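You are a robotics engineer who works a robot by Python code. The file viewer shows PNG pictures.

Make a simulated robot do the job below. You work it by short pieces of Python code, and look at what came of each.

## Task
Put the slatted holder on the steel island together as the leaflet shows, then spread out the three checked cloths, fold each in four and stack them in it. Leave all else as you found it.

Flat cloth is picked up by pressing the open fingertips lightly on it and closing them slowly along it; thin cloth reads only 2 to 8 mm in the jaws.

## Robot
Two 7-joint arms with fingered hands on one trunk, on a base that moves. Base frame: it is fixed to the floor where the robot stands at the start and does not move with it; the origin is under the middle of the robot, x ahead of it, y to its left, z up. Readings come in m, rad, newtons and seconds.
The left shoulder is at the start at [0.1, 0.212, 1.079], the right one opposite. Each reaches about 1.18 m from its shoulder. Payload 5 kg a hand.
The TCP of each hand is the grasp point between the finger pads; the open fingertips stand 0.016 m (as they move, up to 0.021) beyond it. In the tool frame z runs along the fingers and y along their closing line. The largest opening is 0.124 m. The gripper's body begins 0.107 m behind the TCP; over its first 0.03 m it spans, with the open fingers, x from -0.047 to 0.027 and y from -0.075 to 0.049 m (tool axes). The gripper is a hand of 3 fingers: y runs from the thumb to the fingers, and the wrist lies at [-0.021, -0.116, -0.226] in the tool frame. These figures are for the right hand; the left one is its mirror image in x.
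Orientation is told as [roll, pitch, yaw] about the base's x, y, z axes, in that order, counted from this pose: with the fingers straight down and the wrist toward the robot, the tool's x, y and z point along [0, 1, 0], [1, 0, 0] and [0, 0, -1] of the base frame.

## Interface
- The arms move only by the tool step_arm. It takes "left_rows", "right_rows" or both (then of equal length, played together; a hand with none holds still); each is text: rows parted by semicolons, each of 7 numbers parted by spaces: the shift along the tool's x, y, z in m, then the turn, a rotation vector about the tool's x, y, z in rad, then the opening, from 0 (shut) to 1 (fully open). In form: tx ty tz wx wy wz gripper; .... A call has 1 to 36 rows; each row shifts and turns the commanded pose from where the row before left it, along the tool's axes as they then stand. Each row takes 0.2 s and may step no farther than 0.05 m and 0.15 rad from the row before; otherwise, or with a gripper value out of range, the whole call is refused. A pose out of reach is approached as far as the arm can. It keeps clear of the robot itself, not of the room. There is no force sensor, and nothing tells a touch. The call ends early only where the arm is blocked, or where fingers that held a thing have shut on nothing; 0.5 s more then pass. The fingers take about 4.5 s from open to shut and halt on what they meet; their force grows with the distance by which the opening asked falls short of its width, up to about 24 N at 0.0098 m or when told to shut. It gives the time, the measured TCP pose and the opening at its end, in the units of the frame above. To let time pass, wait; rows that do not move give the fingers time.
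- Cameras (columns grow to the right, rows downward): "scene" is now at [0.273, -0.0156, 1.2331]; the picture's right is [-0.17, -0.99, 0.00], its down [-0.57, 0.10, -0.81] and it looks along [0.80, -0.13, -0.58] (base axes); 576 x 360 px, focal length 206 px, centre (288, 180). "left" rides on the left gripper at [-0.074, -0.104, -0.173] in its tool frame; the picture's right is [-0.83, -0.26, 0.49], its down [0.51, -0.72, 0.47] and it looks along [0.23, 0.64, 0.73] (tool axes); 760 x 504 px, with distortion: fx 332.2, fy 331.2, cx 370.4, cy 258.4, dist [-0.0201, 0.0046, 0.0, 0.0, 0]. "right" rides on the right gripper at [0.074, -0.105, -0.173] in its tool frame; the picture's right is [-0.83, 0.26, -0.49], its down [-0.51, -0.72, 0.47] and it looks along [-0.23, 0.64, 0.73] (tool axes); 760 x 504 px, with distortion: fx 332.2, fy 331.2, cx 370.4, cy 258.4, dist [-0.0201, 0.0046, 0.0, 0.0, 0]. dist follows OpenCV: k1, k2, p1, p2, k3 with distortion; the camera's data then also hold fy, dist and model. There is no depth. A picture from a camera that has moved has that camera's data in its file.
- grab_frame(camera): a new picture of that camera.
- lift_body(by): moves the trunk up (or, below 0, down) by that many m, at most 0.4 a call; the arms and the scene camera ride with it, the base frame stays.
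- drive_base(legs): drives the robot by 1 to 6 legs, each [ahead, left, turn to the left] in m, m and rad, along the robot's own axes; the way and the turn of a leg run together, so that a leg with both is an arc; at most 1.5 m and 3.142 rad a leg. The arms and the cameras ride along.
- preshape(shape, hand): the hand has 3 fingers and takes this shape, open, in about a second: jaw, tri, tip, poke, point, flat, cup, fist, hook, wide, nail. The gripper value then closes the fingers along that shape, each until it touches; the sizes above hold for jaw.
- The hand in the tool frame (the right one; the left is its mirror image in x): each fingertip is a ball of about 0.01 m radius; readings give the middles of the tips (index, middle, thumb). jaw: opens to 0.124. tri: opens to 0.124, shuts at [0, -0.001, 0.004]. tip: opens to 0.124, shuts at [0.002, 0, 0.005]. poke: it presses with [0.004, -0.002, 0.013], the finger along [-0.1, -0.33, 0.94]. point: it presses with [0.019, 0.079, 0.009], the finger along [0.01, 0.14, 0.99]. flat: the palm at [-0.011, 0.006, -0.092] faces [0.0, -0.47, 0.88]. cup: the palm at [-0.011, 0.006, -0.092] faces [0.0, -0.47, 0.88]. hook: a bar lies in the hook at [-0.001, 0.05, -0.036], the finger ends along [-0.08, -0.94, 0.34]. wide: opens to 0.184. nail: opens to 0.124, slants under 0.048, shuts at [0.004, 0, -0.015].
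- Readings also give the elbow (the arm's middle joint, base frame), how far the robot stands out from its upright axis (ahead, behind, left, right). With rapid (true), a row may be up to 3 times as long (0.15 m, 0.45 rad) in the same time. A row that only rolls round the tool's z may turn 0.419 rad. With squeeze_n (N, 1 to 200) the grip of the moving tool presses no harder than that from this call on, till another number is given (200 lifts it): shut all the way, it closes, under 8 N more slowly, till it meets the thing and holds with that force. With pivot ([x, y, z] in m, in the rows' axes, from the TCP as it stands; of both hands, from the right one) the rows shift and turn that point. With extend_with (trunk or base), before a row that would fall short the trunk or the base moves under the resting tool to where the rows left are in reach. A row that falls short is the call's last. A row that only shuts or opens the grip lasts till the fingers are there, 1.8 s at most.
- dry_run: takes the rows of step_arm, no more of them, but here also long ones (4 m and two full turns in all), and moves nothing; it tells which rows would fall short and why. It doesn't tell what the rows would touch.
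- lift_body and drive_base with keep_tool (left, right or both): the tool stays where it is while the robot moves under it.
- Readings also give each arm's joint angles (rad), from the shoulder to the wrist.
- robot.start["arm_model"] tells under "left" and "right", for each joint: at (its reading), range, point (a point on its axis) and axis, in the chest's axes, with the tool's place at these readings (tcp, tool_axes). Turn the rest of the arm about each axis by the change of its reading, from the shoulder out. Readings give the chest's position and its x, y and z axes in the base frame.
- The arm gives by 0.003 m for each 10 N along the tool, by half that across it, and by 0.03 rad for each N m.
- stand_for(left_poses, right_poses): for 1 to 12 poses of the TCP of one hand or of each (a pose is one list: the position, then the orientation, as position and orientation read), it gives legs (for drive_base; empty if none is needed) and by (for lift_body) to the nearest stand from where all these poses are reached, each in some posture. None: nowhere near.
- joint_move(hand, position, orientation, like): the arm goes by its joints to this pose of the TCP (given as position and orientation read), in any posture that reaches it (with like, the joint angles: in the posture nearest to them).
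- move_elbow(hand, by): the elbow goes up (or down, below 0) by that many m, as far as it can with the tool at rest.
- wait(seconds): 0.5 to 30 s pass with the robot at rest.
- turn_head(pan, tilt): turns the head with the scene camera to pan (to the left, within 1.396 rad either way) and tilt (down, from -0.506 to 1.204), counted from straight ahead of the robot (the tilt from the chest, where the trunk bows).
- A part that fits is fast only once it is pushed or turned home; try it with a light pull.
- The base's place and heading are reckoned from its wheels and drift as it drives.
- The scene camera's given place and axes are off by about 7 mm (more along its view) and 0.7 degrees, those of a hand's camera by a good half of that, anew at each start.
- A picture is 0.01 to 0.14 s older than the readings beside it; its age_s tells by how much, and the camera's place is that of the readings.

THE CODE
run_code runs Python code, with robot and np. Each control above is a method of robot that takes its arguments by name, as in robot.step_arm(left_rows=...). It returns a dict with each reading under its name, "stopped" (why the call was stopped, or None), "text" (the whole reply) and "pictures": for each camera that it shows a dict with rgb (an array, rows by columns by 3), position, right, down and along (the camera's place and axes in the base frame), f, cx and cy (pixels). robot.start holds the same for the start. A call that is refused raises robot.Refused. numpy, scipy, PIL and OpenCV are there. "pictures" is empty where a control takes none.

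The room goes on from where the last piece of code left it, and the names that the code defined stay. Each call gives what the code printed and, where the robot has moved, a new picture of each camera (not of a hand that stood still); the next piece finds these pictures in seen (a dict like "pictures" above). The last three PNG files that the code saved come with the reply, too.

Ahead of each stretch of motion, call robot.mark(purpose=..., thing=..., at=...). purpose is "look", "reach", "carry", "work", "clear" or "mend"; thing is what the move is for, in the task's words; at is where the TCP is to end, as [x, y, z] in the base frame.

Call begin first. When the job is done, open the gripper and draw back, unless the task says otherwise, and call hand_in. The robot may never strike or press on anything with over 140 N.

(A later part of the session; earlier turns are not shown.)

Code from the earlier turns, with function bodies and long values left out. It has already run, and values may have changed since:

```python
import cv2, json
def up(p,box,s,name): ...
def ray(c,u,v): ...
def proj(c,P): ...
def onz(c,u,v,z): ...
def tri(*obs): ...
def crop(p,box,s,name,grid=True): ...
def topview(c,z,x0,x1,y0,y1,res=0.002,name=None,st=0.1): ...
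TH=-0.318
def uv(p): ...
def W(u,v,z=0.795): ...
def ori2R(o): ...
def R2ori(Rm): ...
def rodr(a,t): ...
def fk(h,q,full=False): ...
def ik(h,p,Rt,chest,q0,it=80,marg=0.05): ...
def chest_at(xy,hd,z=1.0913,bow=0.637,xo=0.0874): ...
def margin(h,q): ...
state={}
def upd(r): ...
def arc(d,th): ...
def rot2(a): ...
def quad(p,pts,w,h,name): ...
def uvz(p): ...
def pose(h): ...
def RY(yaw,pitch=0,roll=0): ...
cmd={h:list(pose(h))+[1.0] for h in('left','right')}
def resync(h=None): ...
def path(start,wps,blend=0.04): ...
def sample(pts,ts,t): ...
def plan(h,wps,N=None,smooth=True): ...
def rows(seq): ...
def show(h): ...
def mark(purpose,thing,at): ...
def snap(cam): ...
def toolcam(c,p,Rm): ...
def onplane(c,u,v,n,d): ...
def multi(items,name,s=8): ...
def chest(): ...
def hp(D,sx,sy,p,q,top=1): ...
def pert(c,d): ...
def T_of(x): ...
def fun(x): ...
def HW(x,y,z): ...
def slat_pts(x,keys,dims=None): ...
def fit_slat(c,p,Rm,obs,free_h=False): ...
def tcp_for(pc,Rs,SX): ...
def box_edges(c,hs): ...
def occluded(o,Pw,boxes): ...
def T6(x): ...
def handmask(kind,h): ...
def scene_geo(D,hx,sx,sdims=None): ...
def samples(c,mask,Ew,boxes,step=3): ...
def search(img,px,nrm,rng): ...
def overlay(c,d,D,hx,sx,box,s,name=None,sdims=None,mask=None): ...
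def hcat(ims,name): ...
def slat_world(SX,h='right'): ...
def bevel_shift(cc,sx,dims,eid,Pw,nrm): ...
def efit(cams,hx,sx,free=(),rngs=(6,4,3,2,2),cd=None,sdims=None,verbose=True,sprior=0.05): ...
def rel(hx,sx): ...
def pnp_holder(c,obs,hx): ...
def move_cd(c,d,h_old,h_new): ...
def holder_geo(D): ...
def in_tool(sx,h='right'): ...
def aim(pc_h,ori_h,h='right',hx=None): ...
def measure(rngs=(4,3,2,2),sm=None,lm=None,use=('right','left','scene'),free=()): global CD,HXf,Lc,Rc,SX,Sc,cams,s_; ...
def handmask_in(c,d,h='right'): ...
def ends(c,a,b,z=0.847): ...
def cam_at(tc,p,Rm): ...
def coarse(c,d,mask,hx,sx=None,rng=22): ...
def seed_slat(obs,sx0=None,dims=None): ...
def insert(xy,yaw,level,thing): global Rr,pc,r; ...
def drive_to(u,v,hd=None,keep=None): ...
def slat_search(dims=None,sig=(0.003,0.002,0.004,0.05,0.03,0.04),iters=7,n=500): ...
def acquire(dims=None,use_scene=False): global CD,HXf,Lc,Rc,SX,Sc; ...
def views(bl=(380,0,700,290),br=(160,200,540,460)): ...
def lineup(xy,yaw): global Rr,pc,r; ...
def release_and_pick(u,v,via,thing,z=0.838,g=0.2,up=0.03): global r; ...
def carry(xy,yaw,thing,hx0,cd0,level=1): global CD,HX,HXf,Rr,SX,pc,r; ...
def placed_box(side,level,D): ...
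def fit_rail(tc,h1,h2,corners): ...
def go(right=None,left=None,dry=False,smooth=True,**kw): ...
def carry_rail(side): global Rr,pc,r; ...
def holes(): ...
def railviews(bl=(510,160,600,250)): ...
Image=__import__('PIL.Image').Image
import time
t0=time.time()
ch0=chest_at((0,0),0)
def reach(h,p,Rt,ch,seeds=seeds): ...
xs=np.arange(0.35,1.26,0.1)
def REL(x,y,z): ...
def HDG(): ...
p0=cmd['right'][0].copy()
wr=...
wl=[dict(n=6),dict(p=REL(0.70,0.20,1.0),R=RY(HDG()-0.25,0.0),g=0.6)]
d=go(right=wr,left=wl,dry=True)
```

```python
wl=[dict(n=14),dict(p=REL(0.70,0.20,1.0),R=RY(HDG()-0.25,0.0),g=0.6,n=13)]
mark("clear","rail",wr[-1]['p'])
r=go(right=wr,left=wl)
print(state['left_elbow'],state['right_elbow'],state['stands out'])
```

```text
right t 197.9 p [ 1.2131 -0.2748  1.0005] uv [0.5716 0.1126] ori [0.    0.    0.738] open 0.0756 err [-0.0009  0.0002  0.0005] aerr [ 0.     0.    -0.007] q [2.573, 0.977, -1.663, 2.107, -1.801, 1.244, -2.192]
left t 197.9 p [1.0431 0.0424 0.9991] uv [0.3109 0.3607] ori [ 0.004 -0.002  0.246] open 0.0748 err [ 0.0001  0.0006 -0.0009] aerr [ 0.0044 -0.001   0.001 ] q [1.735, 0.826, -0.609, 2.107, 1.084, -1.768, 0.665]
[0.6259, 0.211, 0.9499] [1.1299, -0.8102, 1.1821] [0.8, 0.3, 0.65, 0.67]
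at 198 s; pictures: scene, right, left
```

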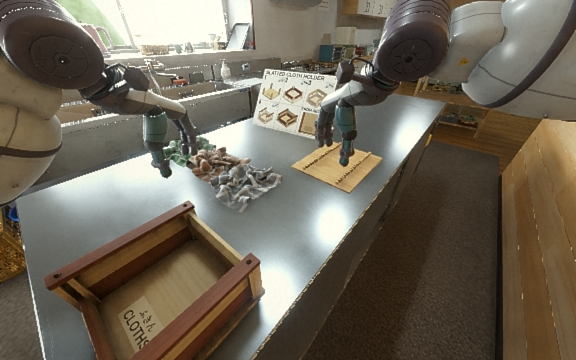

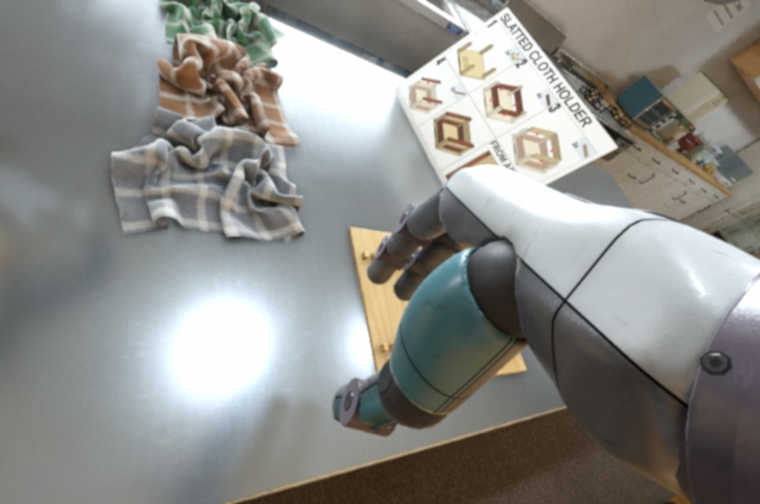

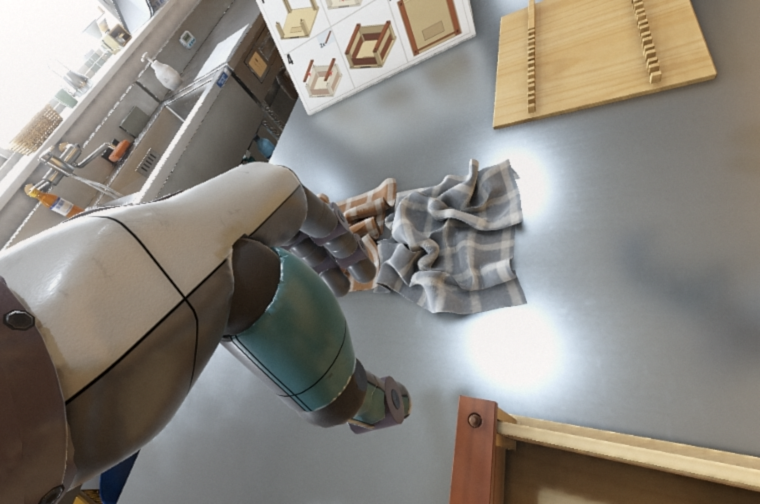

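```python
C1={k:seen[k] for k in seen}
def tv(c,u0,u1,v0,v1,res=0.0005,z=0.80,name=None,st=0.05):
    us=np.arange(u1,u0,-res); vs=np.arange(v1,v0,-res)
    U,V=np.meshgrid(us,vs,indexing='ij')
    O=W(0,0,z); eu=W(1,0,z)-O; ev=W(0,1,z)-O
    Pw=O+U.reshape(-1,1)*eu+V.reshape(-1,1)*ev
    q=proj(c,Pw); dep=(Pw-c['position'])@c['along']
    x=(Pw-c['position'])@c['right']/dep; y=(Pw-c['position'])@c['down']/dep
    q[(dep<0.02)|(x*x+y*y>4)]=-100
    q=q.reshape(U.shape+(2,)).astype(np.float32)
    im=np.ascontiguousarray(cv2.remap(c['rgb'],q[...,0],q[...,1],cv2.INTER_CUBIC))
    if st:
        for a in np.arange(np.ceil(u0/st)*st,u1,st):
            i=int(round((u1-a)/res)); cv2.line(im,(0,i),(10,i),(255,0,0),1); cv2.putText(im,'%.2f'%a,(11,i+4),0,0.45,(255,0,0),1)
            for b in np.arange(np.ceil(v0/st)*st,v1,st):
                j=int(round((v1-b)/res)); cv2.drawMarker(im,(j,i),(255,0,0),cv2.MARKER_CROSS,5,1)
        for b in np.arange(np.ceil(v0/st)*st,v1,st):
            j=int(round((v1-b)/res)); cv2.line(im,(j,0),(j,10),(255,0,0),1); cv2.putText(im,'%.2f'%b,(j-15,23),0,0.45,(255,0,0),1)
    if name: Image.fromarray(im).save(name)
    return im
hcat([tv(C1['left'],0.36,0.76,0.22,0.62,0.00045),tv(C1['right'],0.36,0.76,0.22,0.62,0.00045)],'a.png')
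crop(C1['left'],(330,140,550,330),6,'b.png')
crop(C1['right'],(90,0,330,260),5,'c.png')
```

```text
at 198 s; pictures: a.png, b.png, c.png
```

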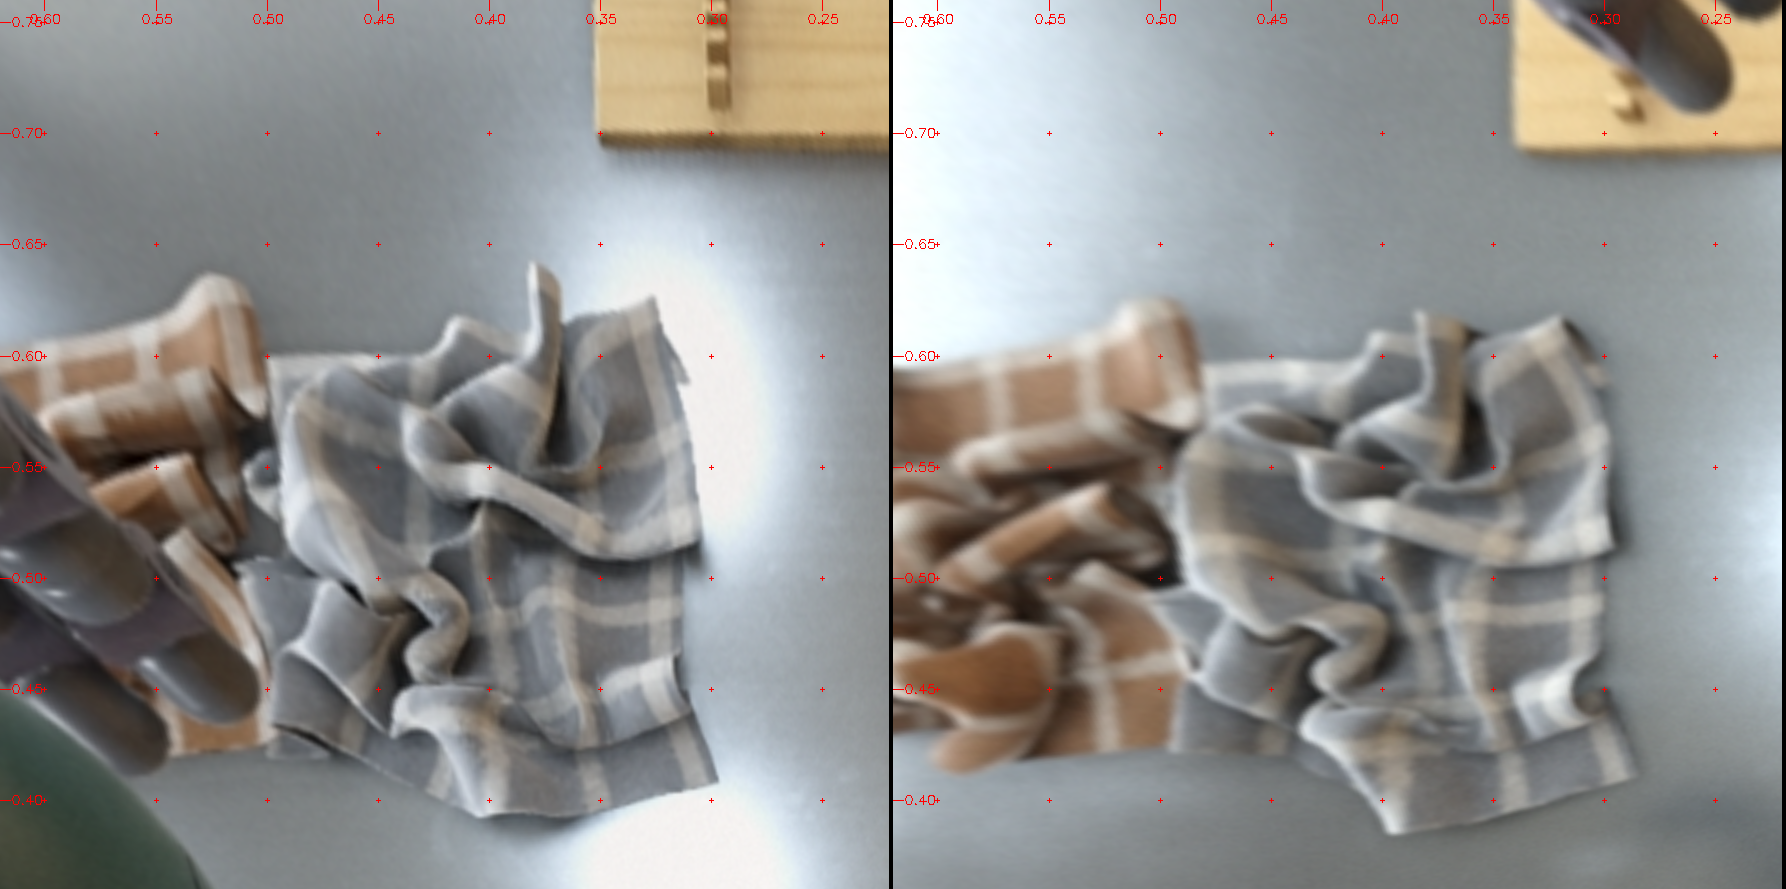

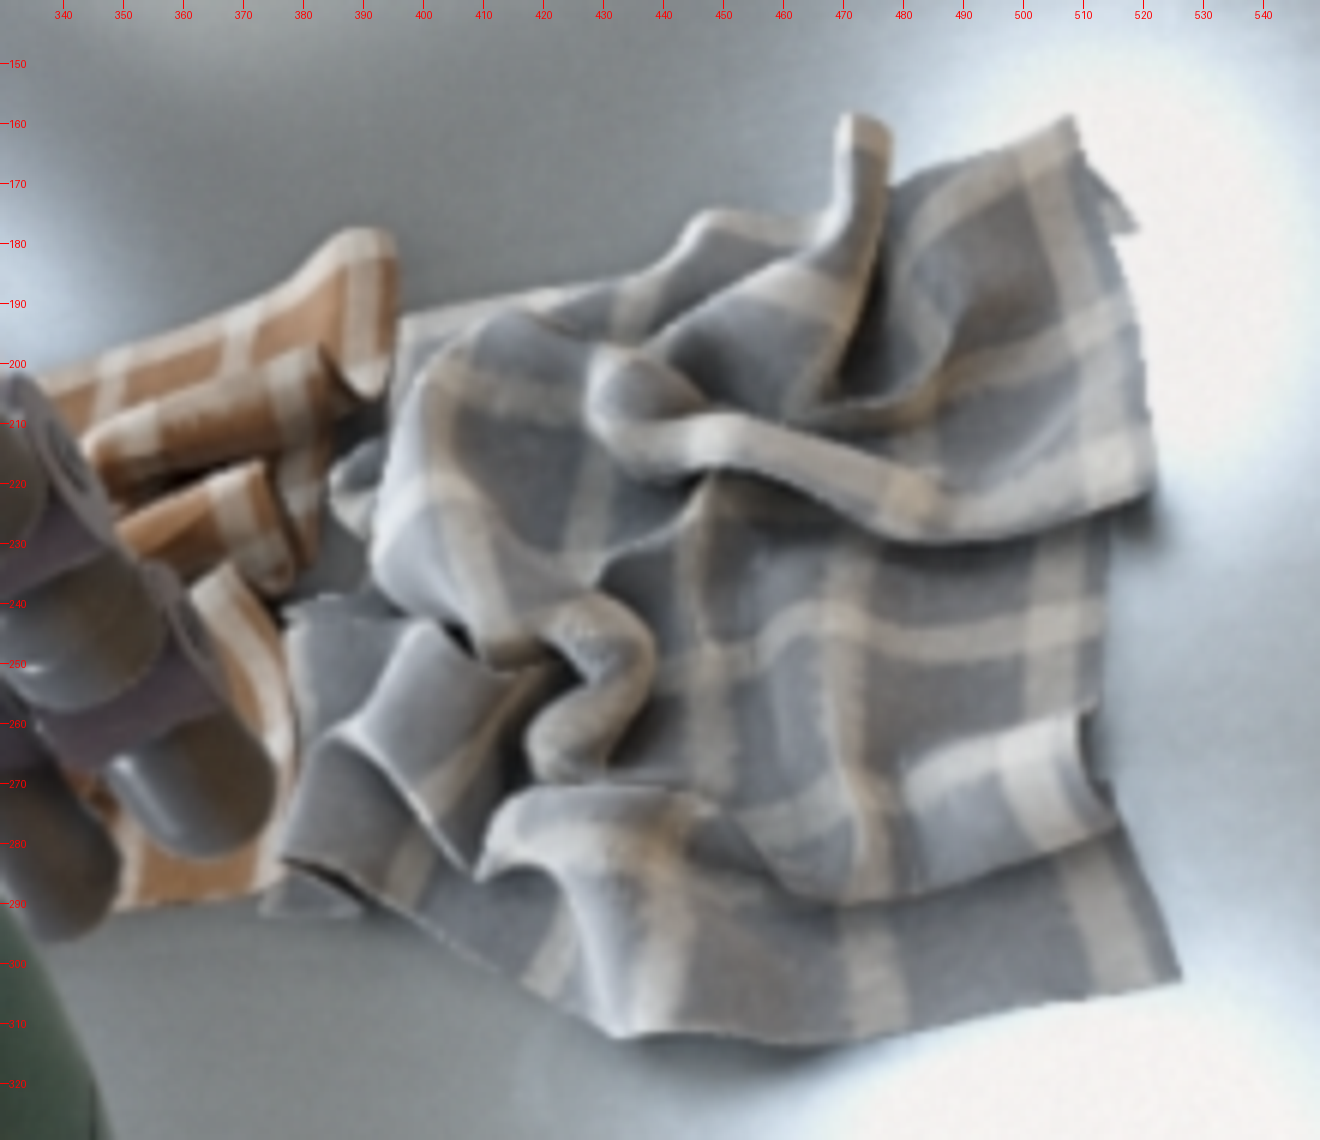

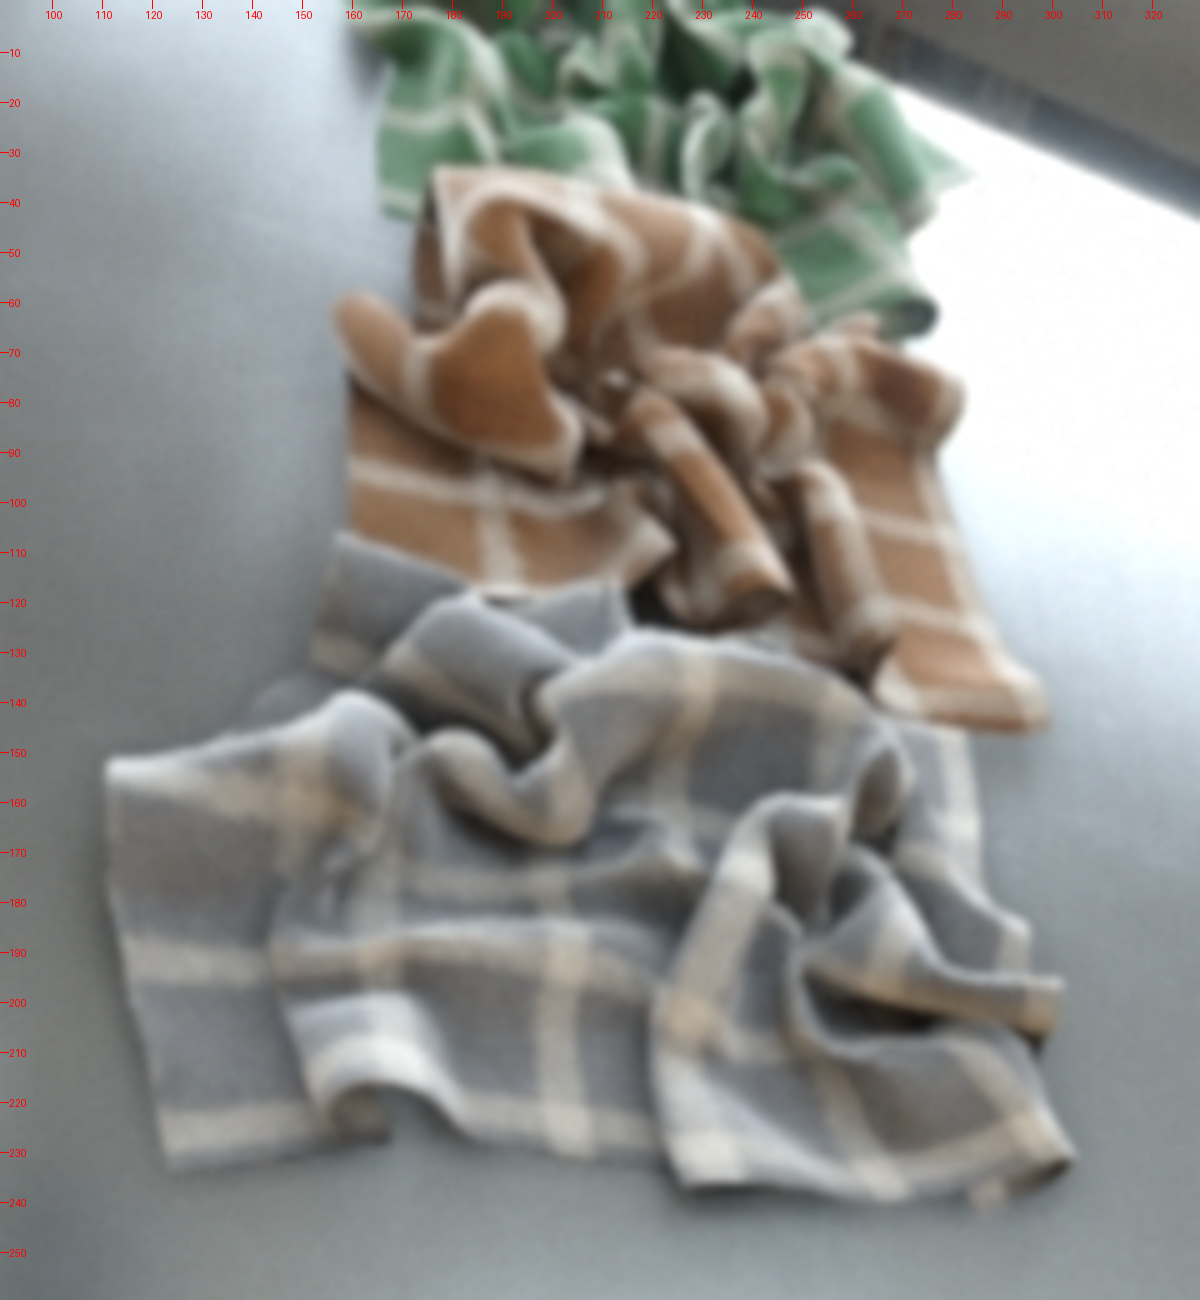

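```python
def legs_to(pts):
    x,y,h=state['robot x, y, heading']; L=[]
    for (u,v,hd) in pts:
        t=W(u,v)[:2]; dh=TH+hd-h; l=arc(rot2(-h)@(t-np.array([x,y])),dh); L.append([float(l[0]),float(l[1]),float(dh)]); x,y=t; h+=dh
    return L
L=legs_to([(-0.40,-0.08,0.60),(-0.49,0.50,0.0)]); print(L)
mark("reach","grey checked cloth",W(0.21,0.34,1.0))
r=upd(robot.drive_base(legs=L)); resync()
print('base',uv(state['robot x, y, heading'][:2]),state['robot x, y, heading'][2]-TH); show('right');show('left')
r=upd(robot.turn_head(pan=0.0,tilt=0.72))
```

```text
[[-0.1518772407531233, 0.4008753158107972, -0.21300000000000002], [0.08671634011832272, 0.589494697015254, -0.6]]
base [-0.4779  0.4835] 0.0010000000000000009
right t 207.1 p [0.9532 0.0386 1.0001] uv [0.2267 0.329 ] ori [ 0.     0.    -0.073] open 0.0756 err [0. 0. 0.] aerr [0. 0. 0.] q [2.573, 0.977, -1.663, 2.107, -1.801, 1.244, -2.192]
left t 207.1 p [1.0664 0.3801 0.9991] uv [0.2275 0.6887] ori [ 0.002 -0.002 -0.565] open 0.0748 err [0. 0. 0.] aerr [0. 0. 0.] q [1.737, 0.826, -0.609, 2.107, 1.086, -1.768, 0.663]
at 208 s; pictures: scene, right, left
```

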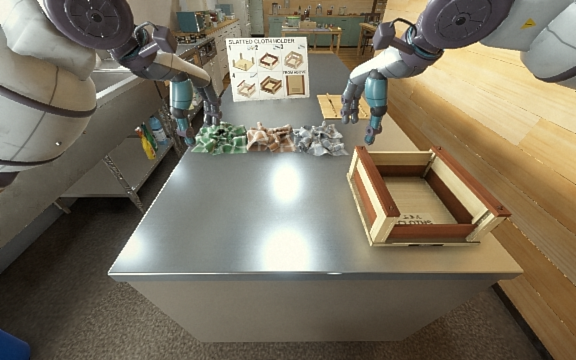

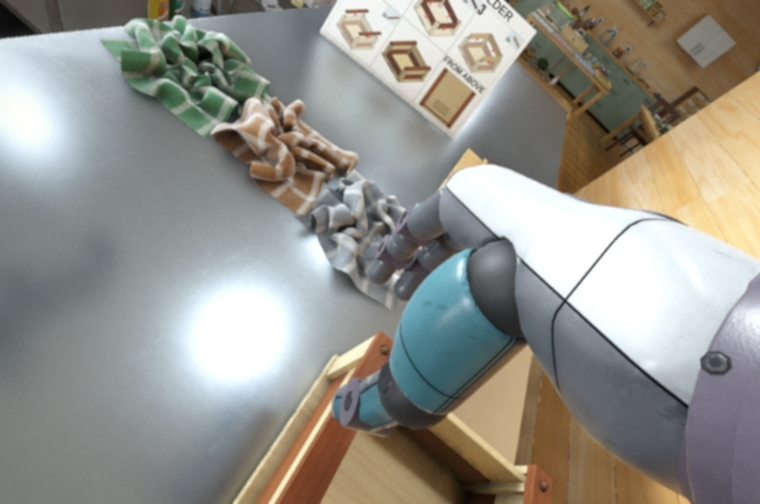

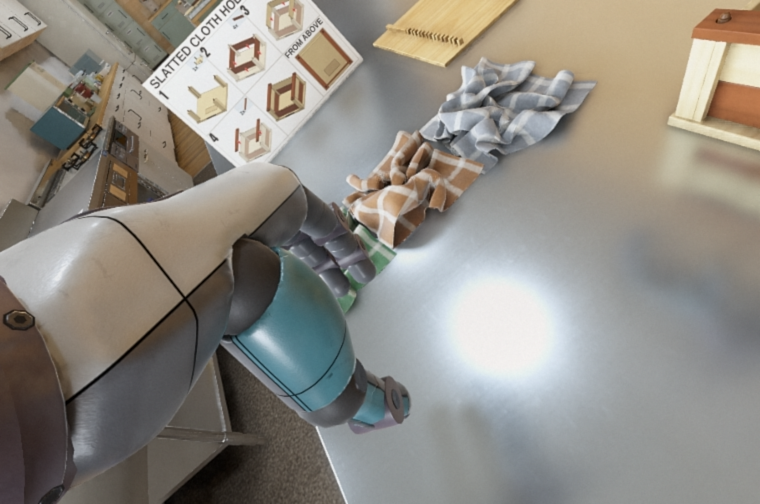

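```python
C2={k:seen[k] for k in seen}
hcat([tv(C2['scene'],-0.1,0.8,-0.05,1.0,0.0016,z=0.795,st=0.1),tv(C2['left'],-0.1,0.8,-0.05,1.0,0.0016,z=0.795,st=0.1),tv(C2['right'],-0.1,0.8,-0.05,1.0,0.0016,z=0.795,st=0.1)],'a.png')
crop(C2['left'],(400,40,620,200),7,'b.png')
crop(C2['right'],(270,150,430,320),7,'c.png')
```

```text
at 208 s; pictures: a.png, b.png, c.png
```

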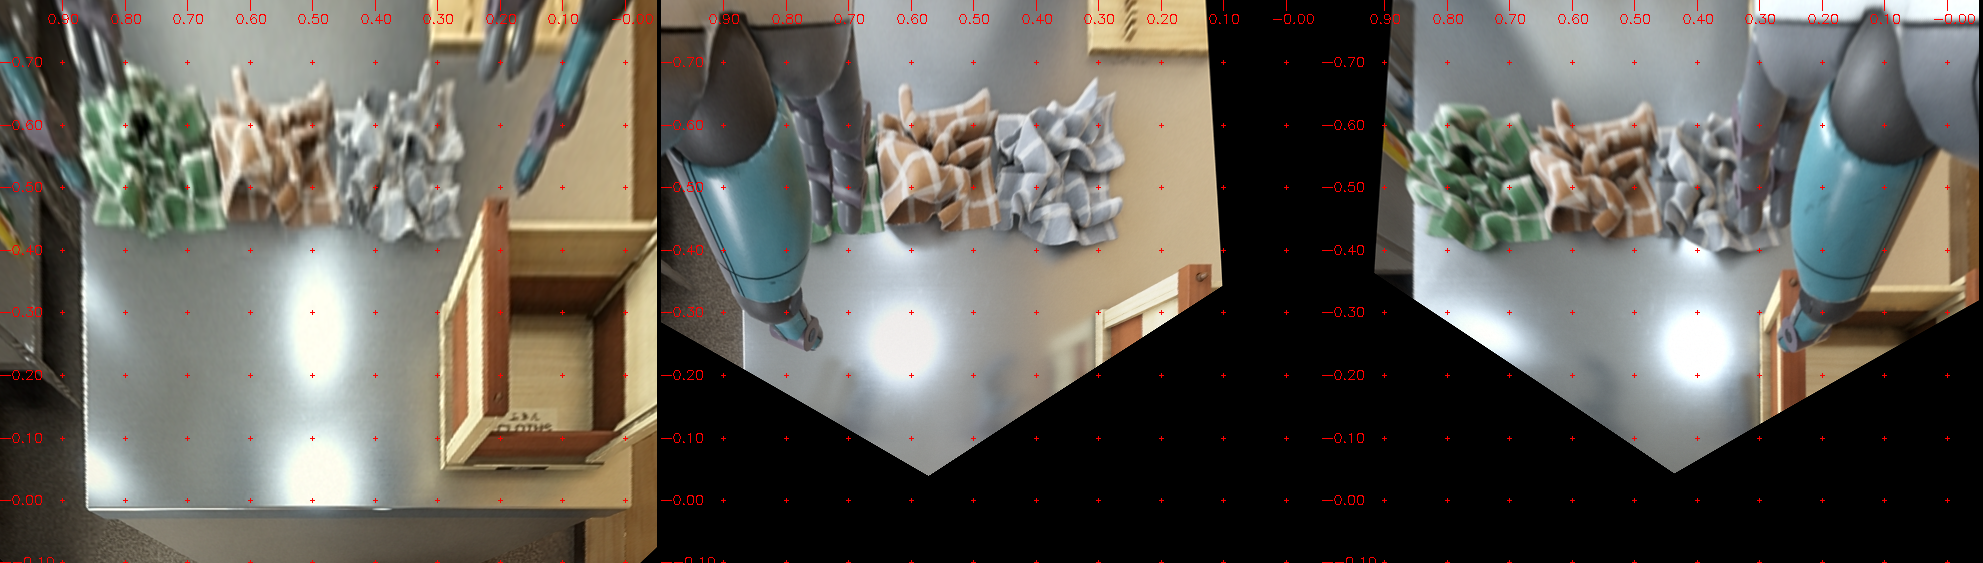

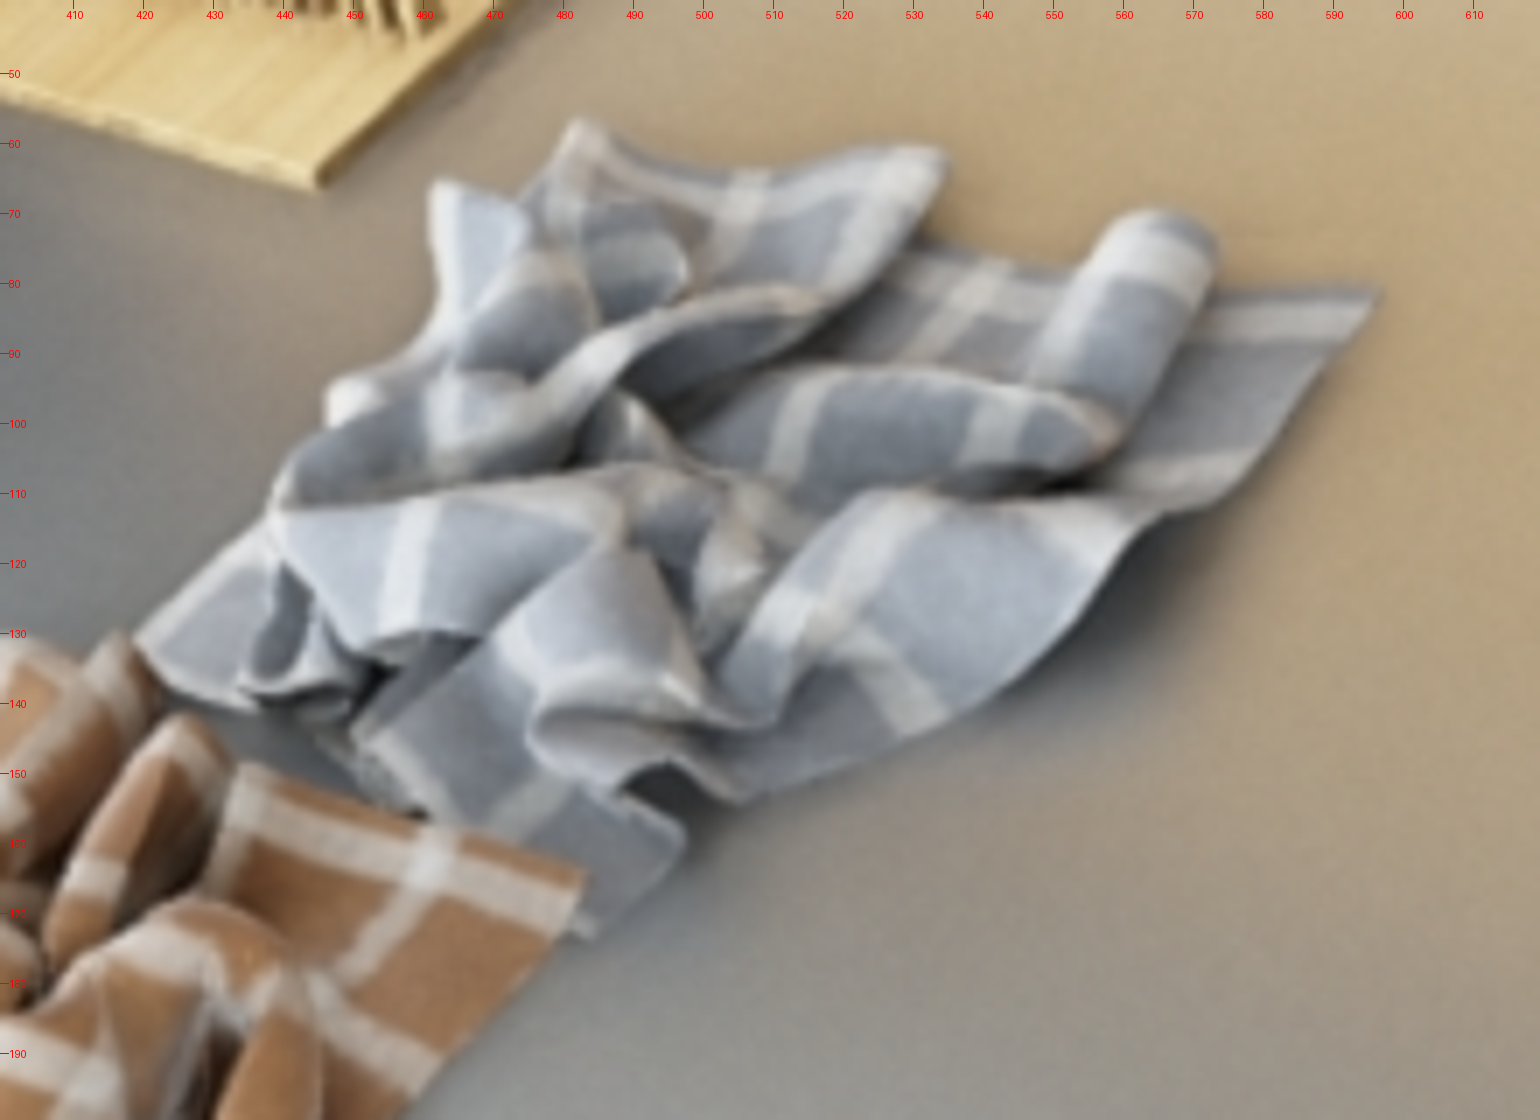

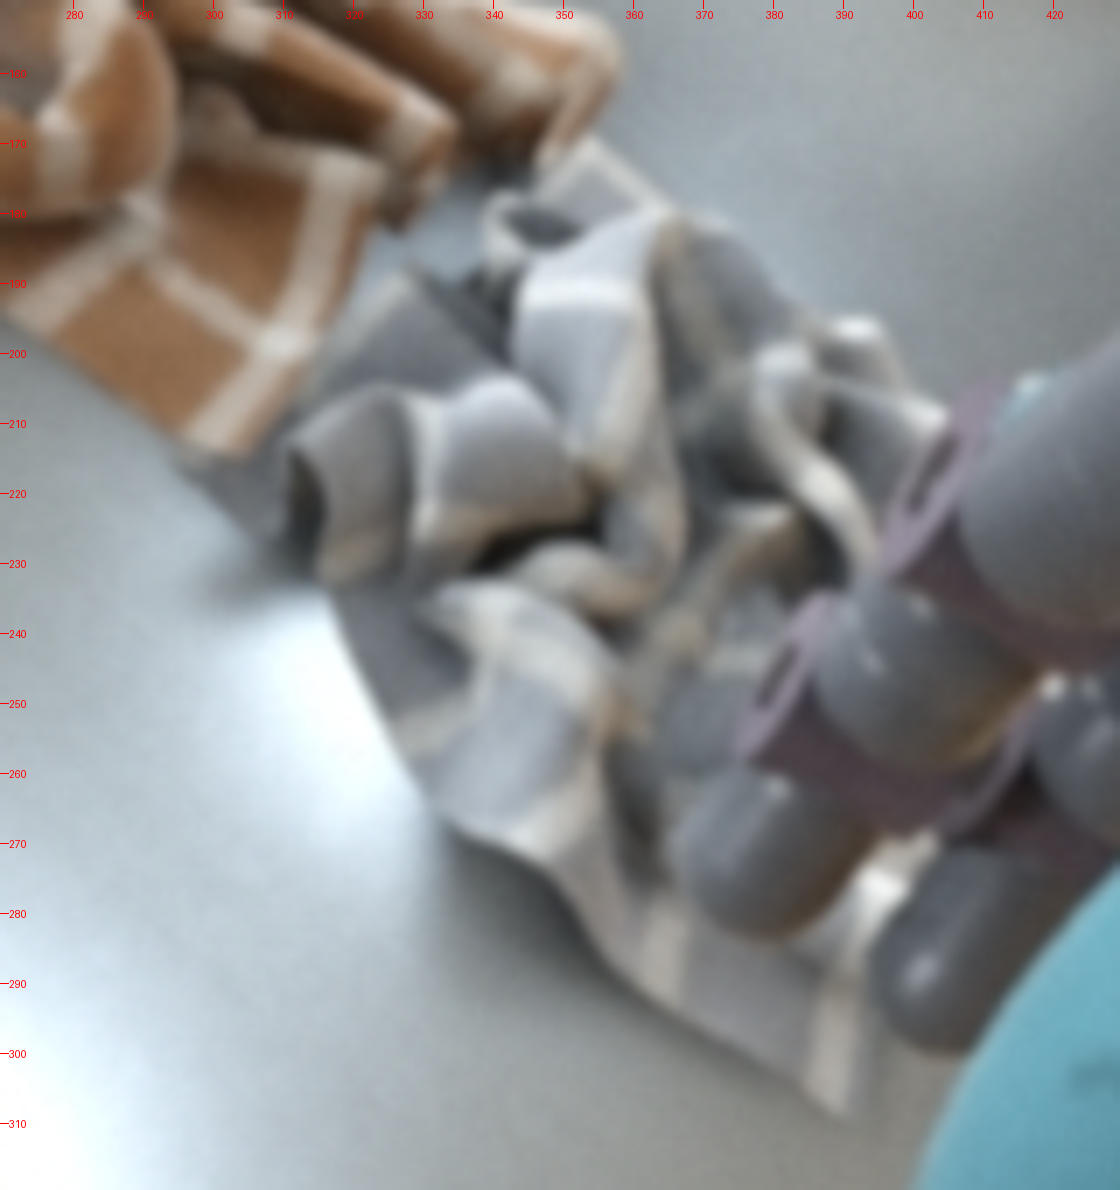

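```python
crop(C2['left'],(330,110,510,290),7,'b.png')
crop(C2['right'],(190,70,370,230),7,'c.png')
crop(C2['right'],(90,0,290,160),7,'a.png')
```

```text
at 208 s; pictures: b.png, c.png, a.png
```

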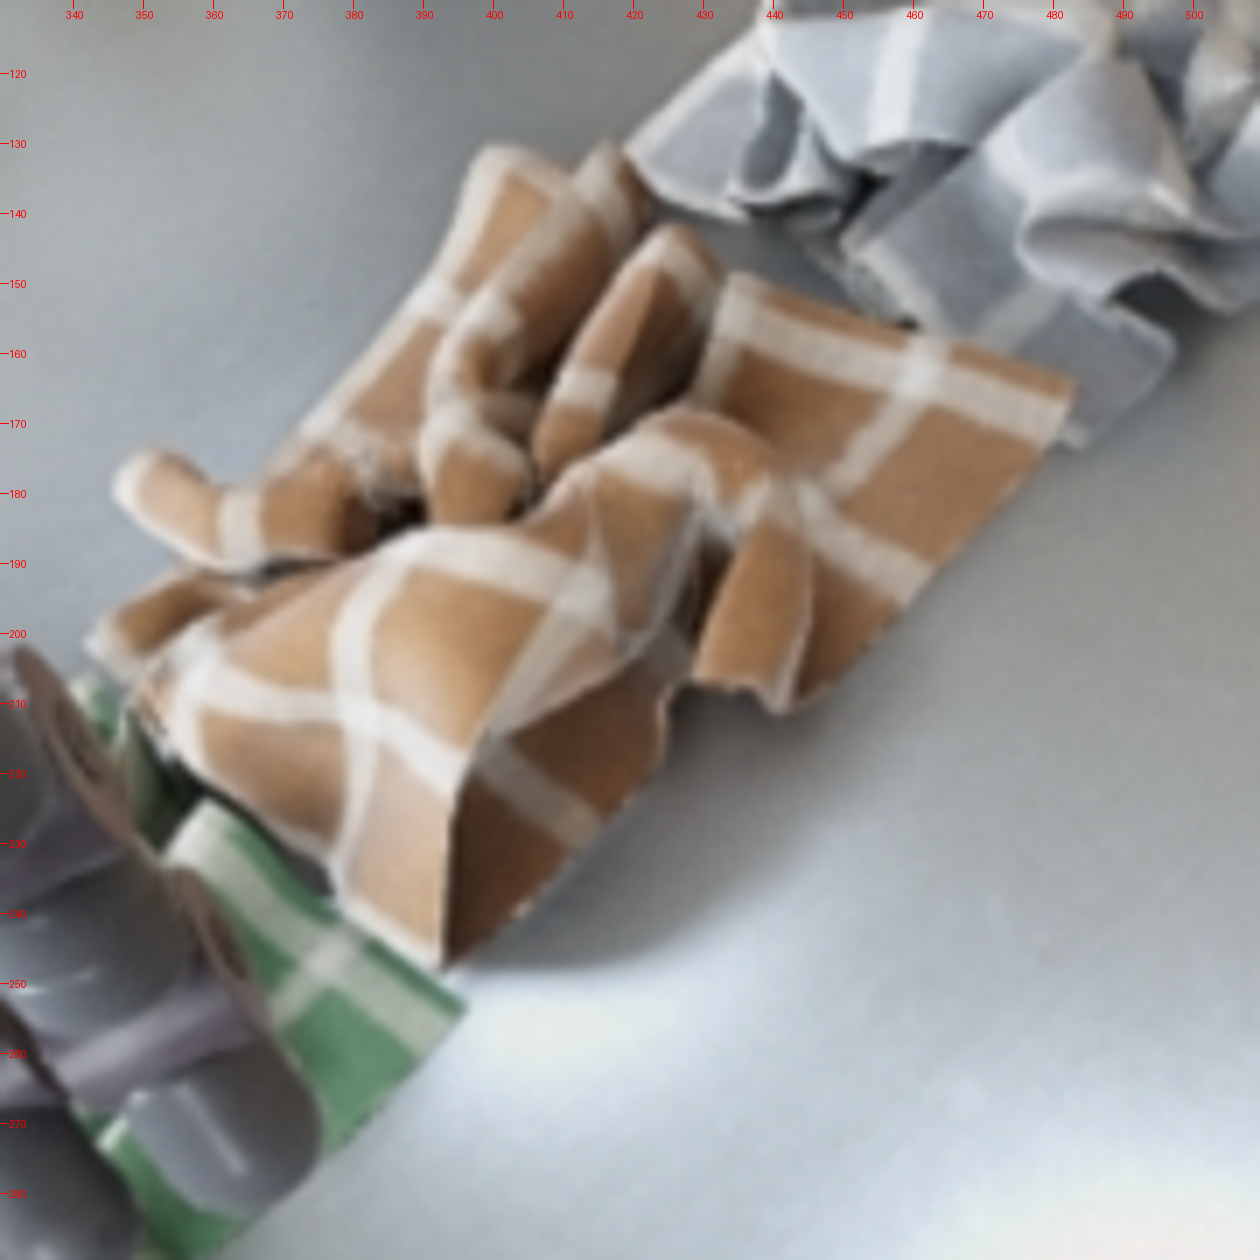

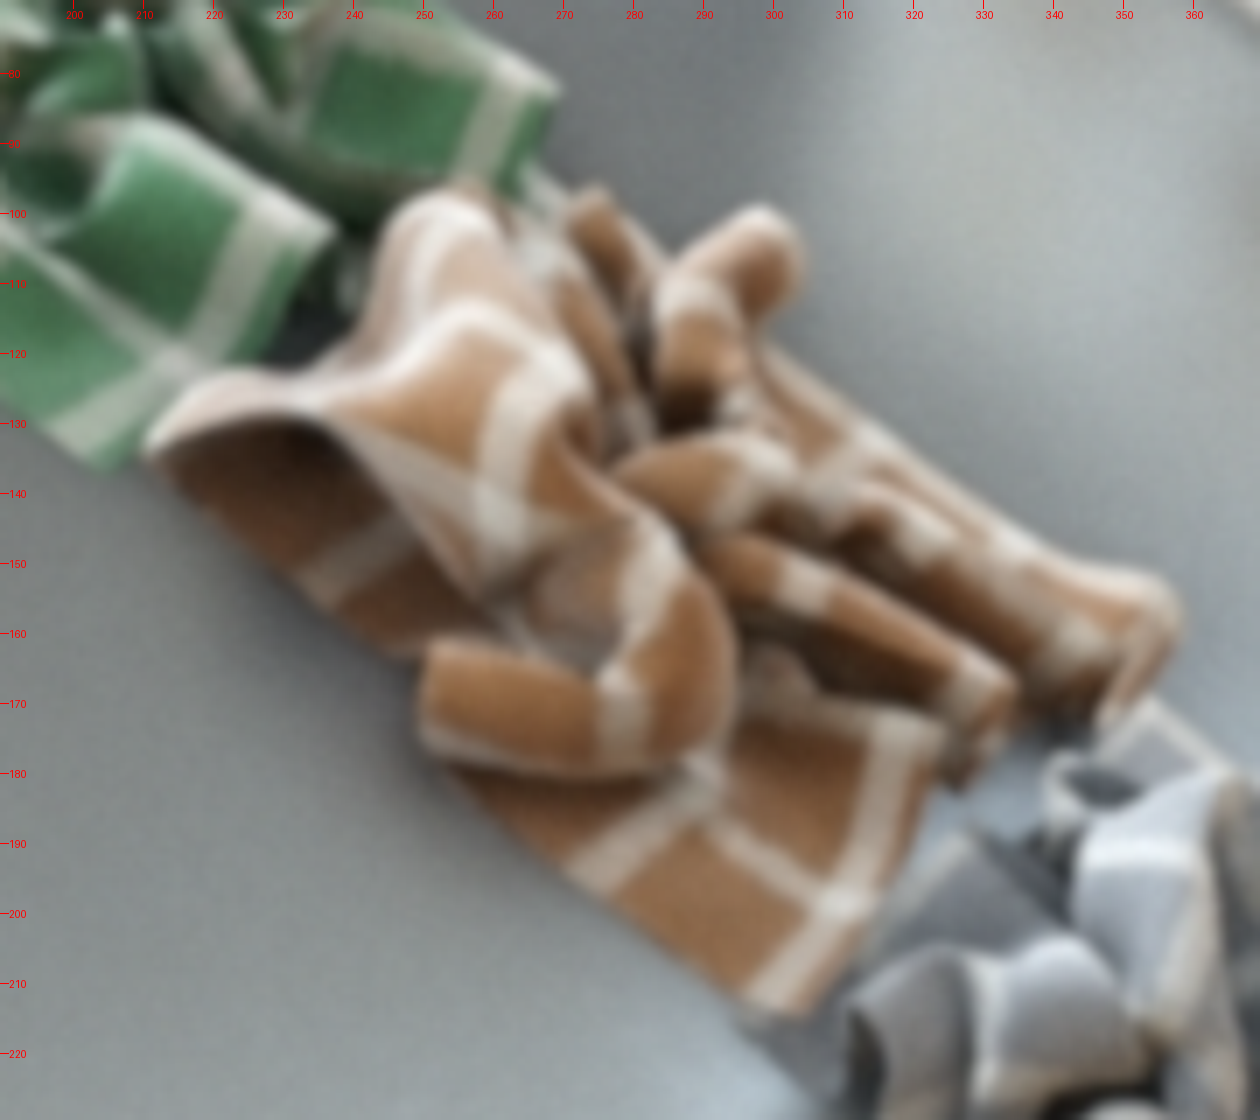

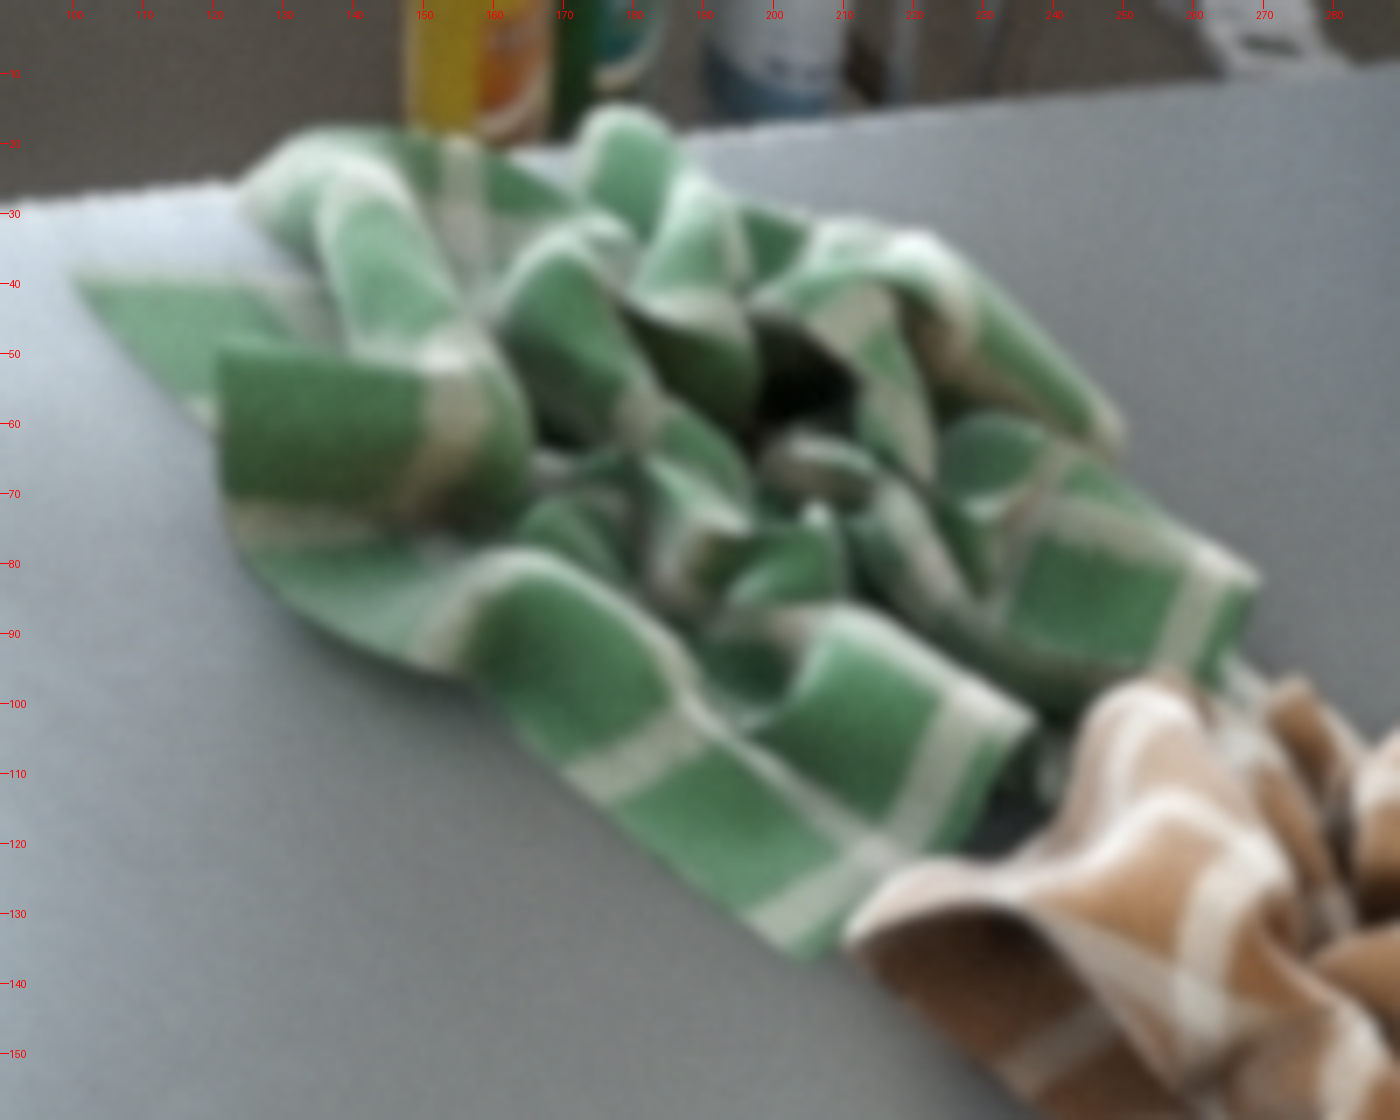

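```python
for nm,a,b in [('green NR',(396,253.5),(204,137)),('brown NR',(483,164),(303,214.5)),('brown NL',(392.5,248.5),(210,133.5)),('grey NR',(596.5,80.5),(391,309))]:
    P,e=tri((C2['left'],*a),(C2['right'],*b)); print(nm,uvz(P),e)
print(uvz(onz(C2['right'],99.5,38.5,0.797)))
crop(C2['scene'],(180,110,360,170),8,'a.png')
def UV(u,v,z): return W(u,v,z)
wr=[dict(p=W(0.36,0.60,0.93),R=RY(TH+0.6,-0.035),g=0.3),dict(p=W(0.425,0.655,0.87),v=0.025)]
wl=[dict(p=W(0.36,0.87,0.93),R=RY(TH-0.6,-0.035),g=0.3),dict(p=W(0.425,0.835,0.87),v=0.025)]
d=go(right=wr,left=wl,dry=True)
for h,w in(('right',wr),('left',wl)):
    q,e,el=ik(h,w[-1]['p'],w[0]['R'],chest(),state[h+'_joint angles']); print(h,q,e,uvz(el))
```

```text
green NR [0.4337 0.6432 0.7847] [0.0051, 0.0051]
brown NR [0.4404 0.4588 0.7955] [0.0054, 0.0054]
brown NL [0.4431 0.642  0.7884] [0.0049, 0.0049]
grey NR [0.4206 0.2653 0.7887] [0.0044, 0.0044]
[0.4248 0.8323 0.797 ]
12 every row is in reach
right [ 2.3079  0.2326 -1.6986  1.3201 -1.8251  0.9044 -2.5239] 5.810165605484851e-05 [0.0936 0.1972 1.1209]
left [ 1.662   0.7938 -0.6162  1.4133  1.2457 -1.345  -0.2547] 1.9237595603085446e-05 [-0.0616  1.0232  0.9215]
at 208 s; pictures: scene, a.png
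```

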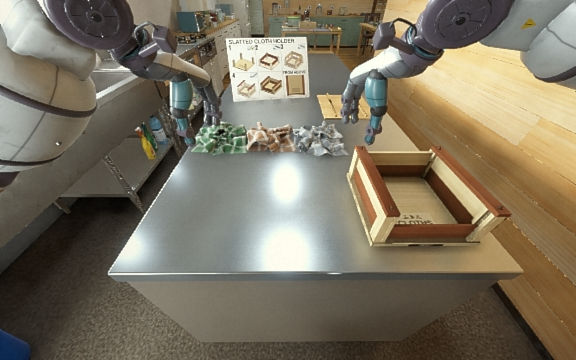

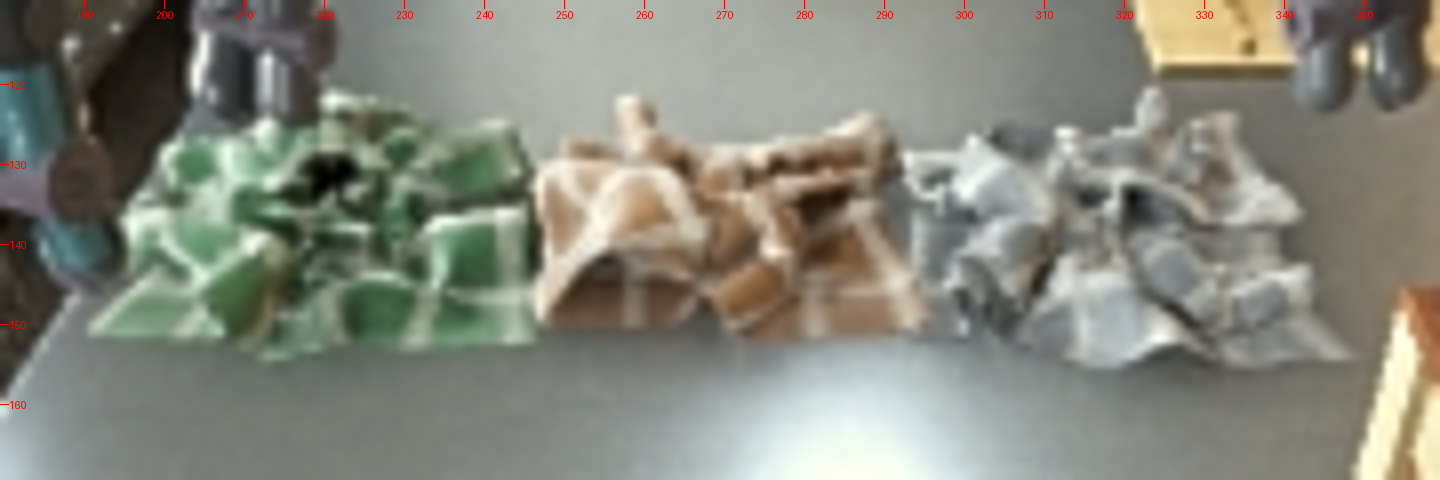

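```python
mark("reach","green checked cloth",W(0.45,0.745,0.812))
r=go(right=wr,left=wl)
print(uvz(state['left_elbow']),uvz(state['right_elbow']),state['left_fingertips'],state['right_fingertips'])
```

```text
right t 211.6 p [1.2432 0.286  0.8695] uv [0.4248 0.6546] ori [ 0.002 -0.037  0.283] open 0.038 err [-0.0003 -0.0003 -0.0005] aerr [ 0.0025 -0.0014  0.0011] q [2.293, 0.236, -1.676, 1.321, -1.84, 0.916, -2.529]
left t 211.6 p [1.2997 0.4581 0.8706] uv [0.4247 0.8358] ori [-0.002 -0.033 -0.92 ] open 0.0353 err [-0.0001  0.0008  0.0006] aerr [ 0.0004  0.0028 -0.0021] q [1.646, 0.775, -0.576, 1.41, 1.222, -1.372, -0.265]
[-0.059   1.0175  0.9141] [0.0934 0.1961 1.1139] [[-0.0084, 0.0277, 0.0047], [0.015, 0.0285, 0.0048], [-0.0006, -0.0292, 0.0038]] [[0.0091, 0.0273, 0.0045], [-0.0156, 0.0275, 0.0051], [-0.0003, -0.0297, 0.0037]]
at 212 s; pictures: scene, right, left
```

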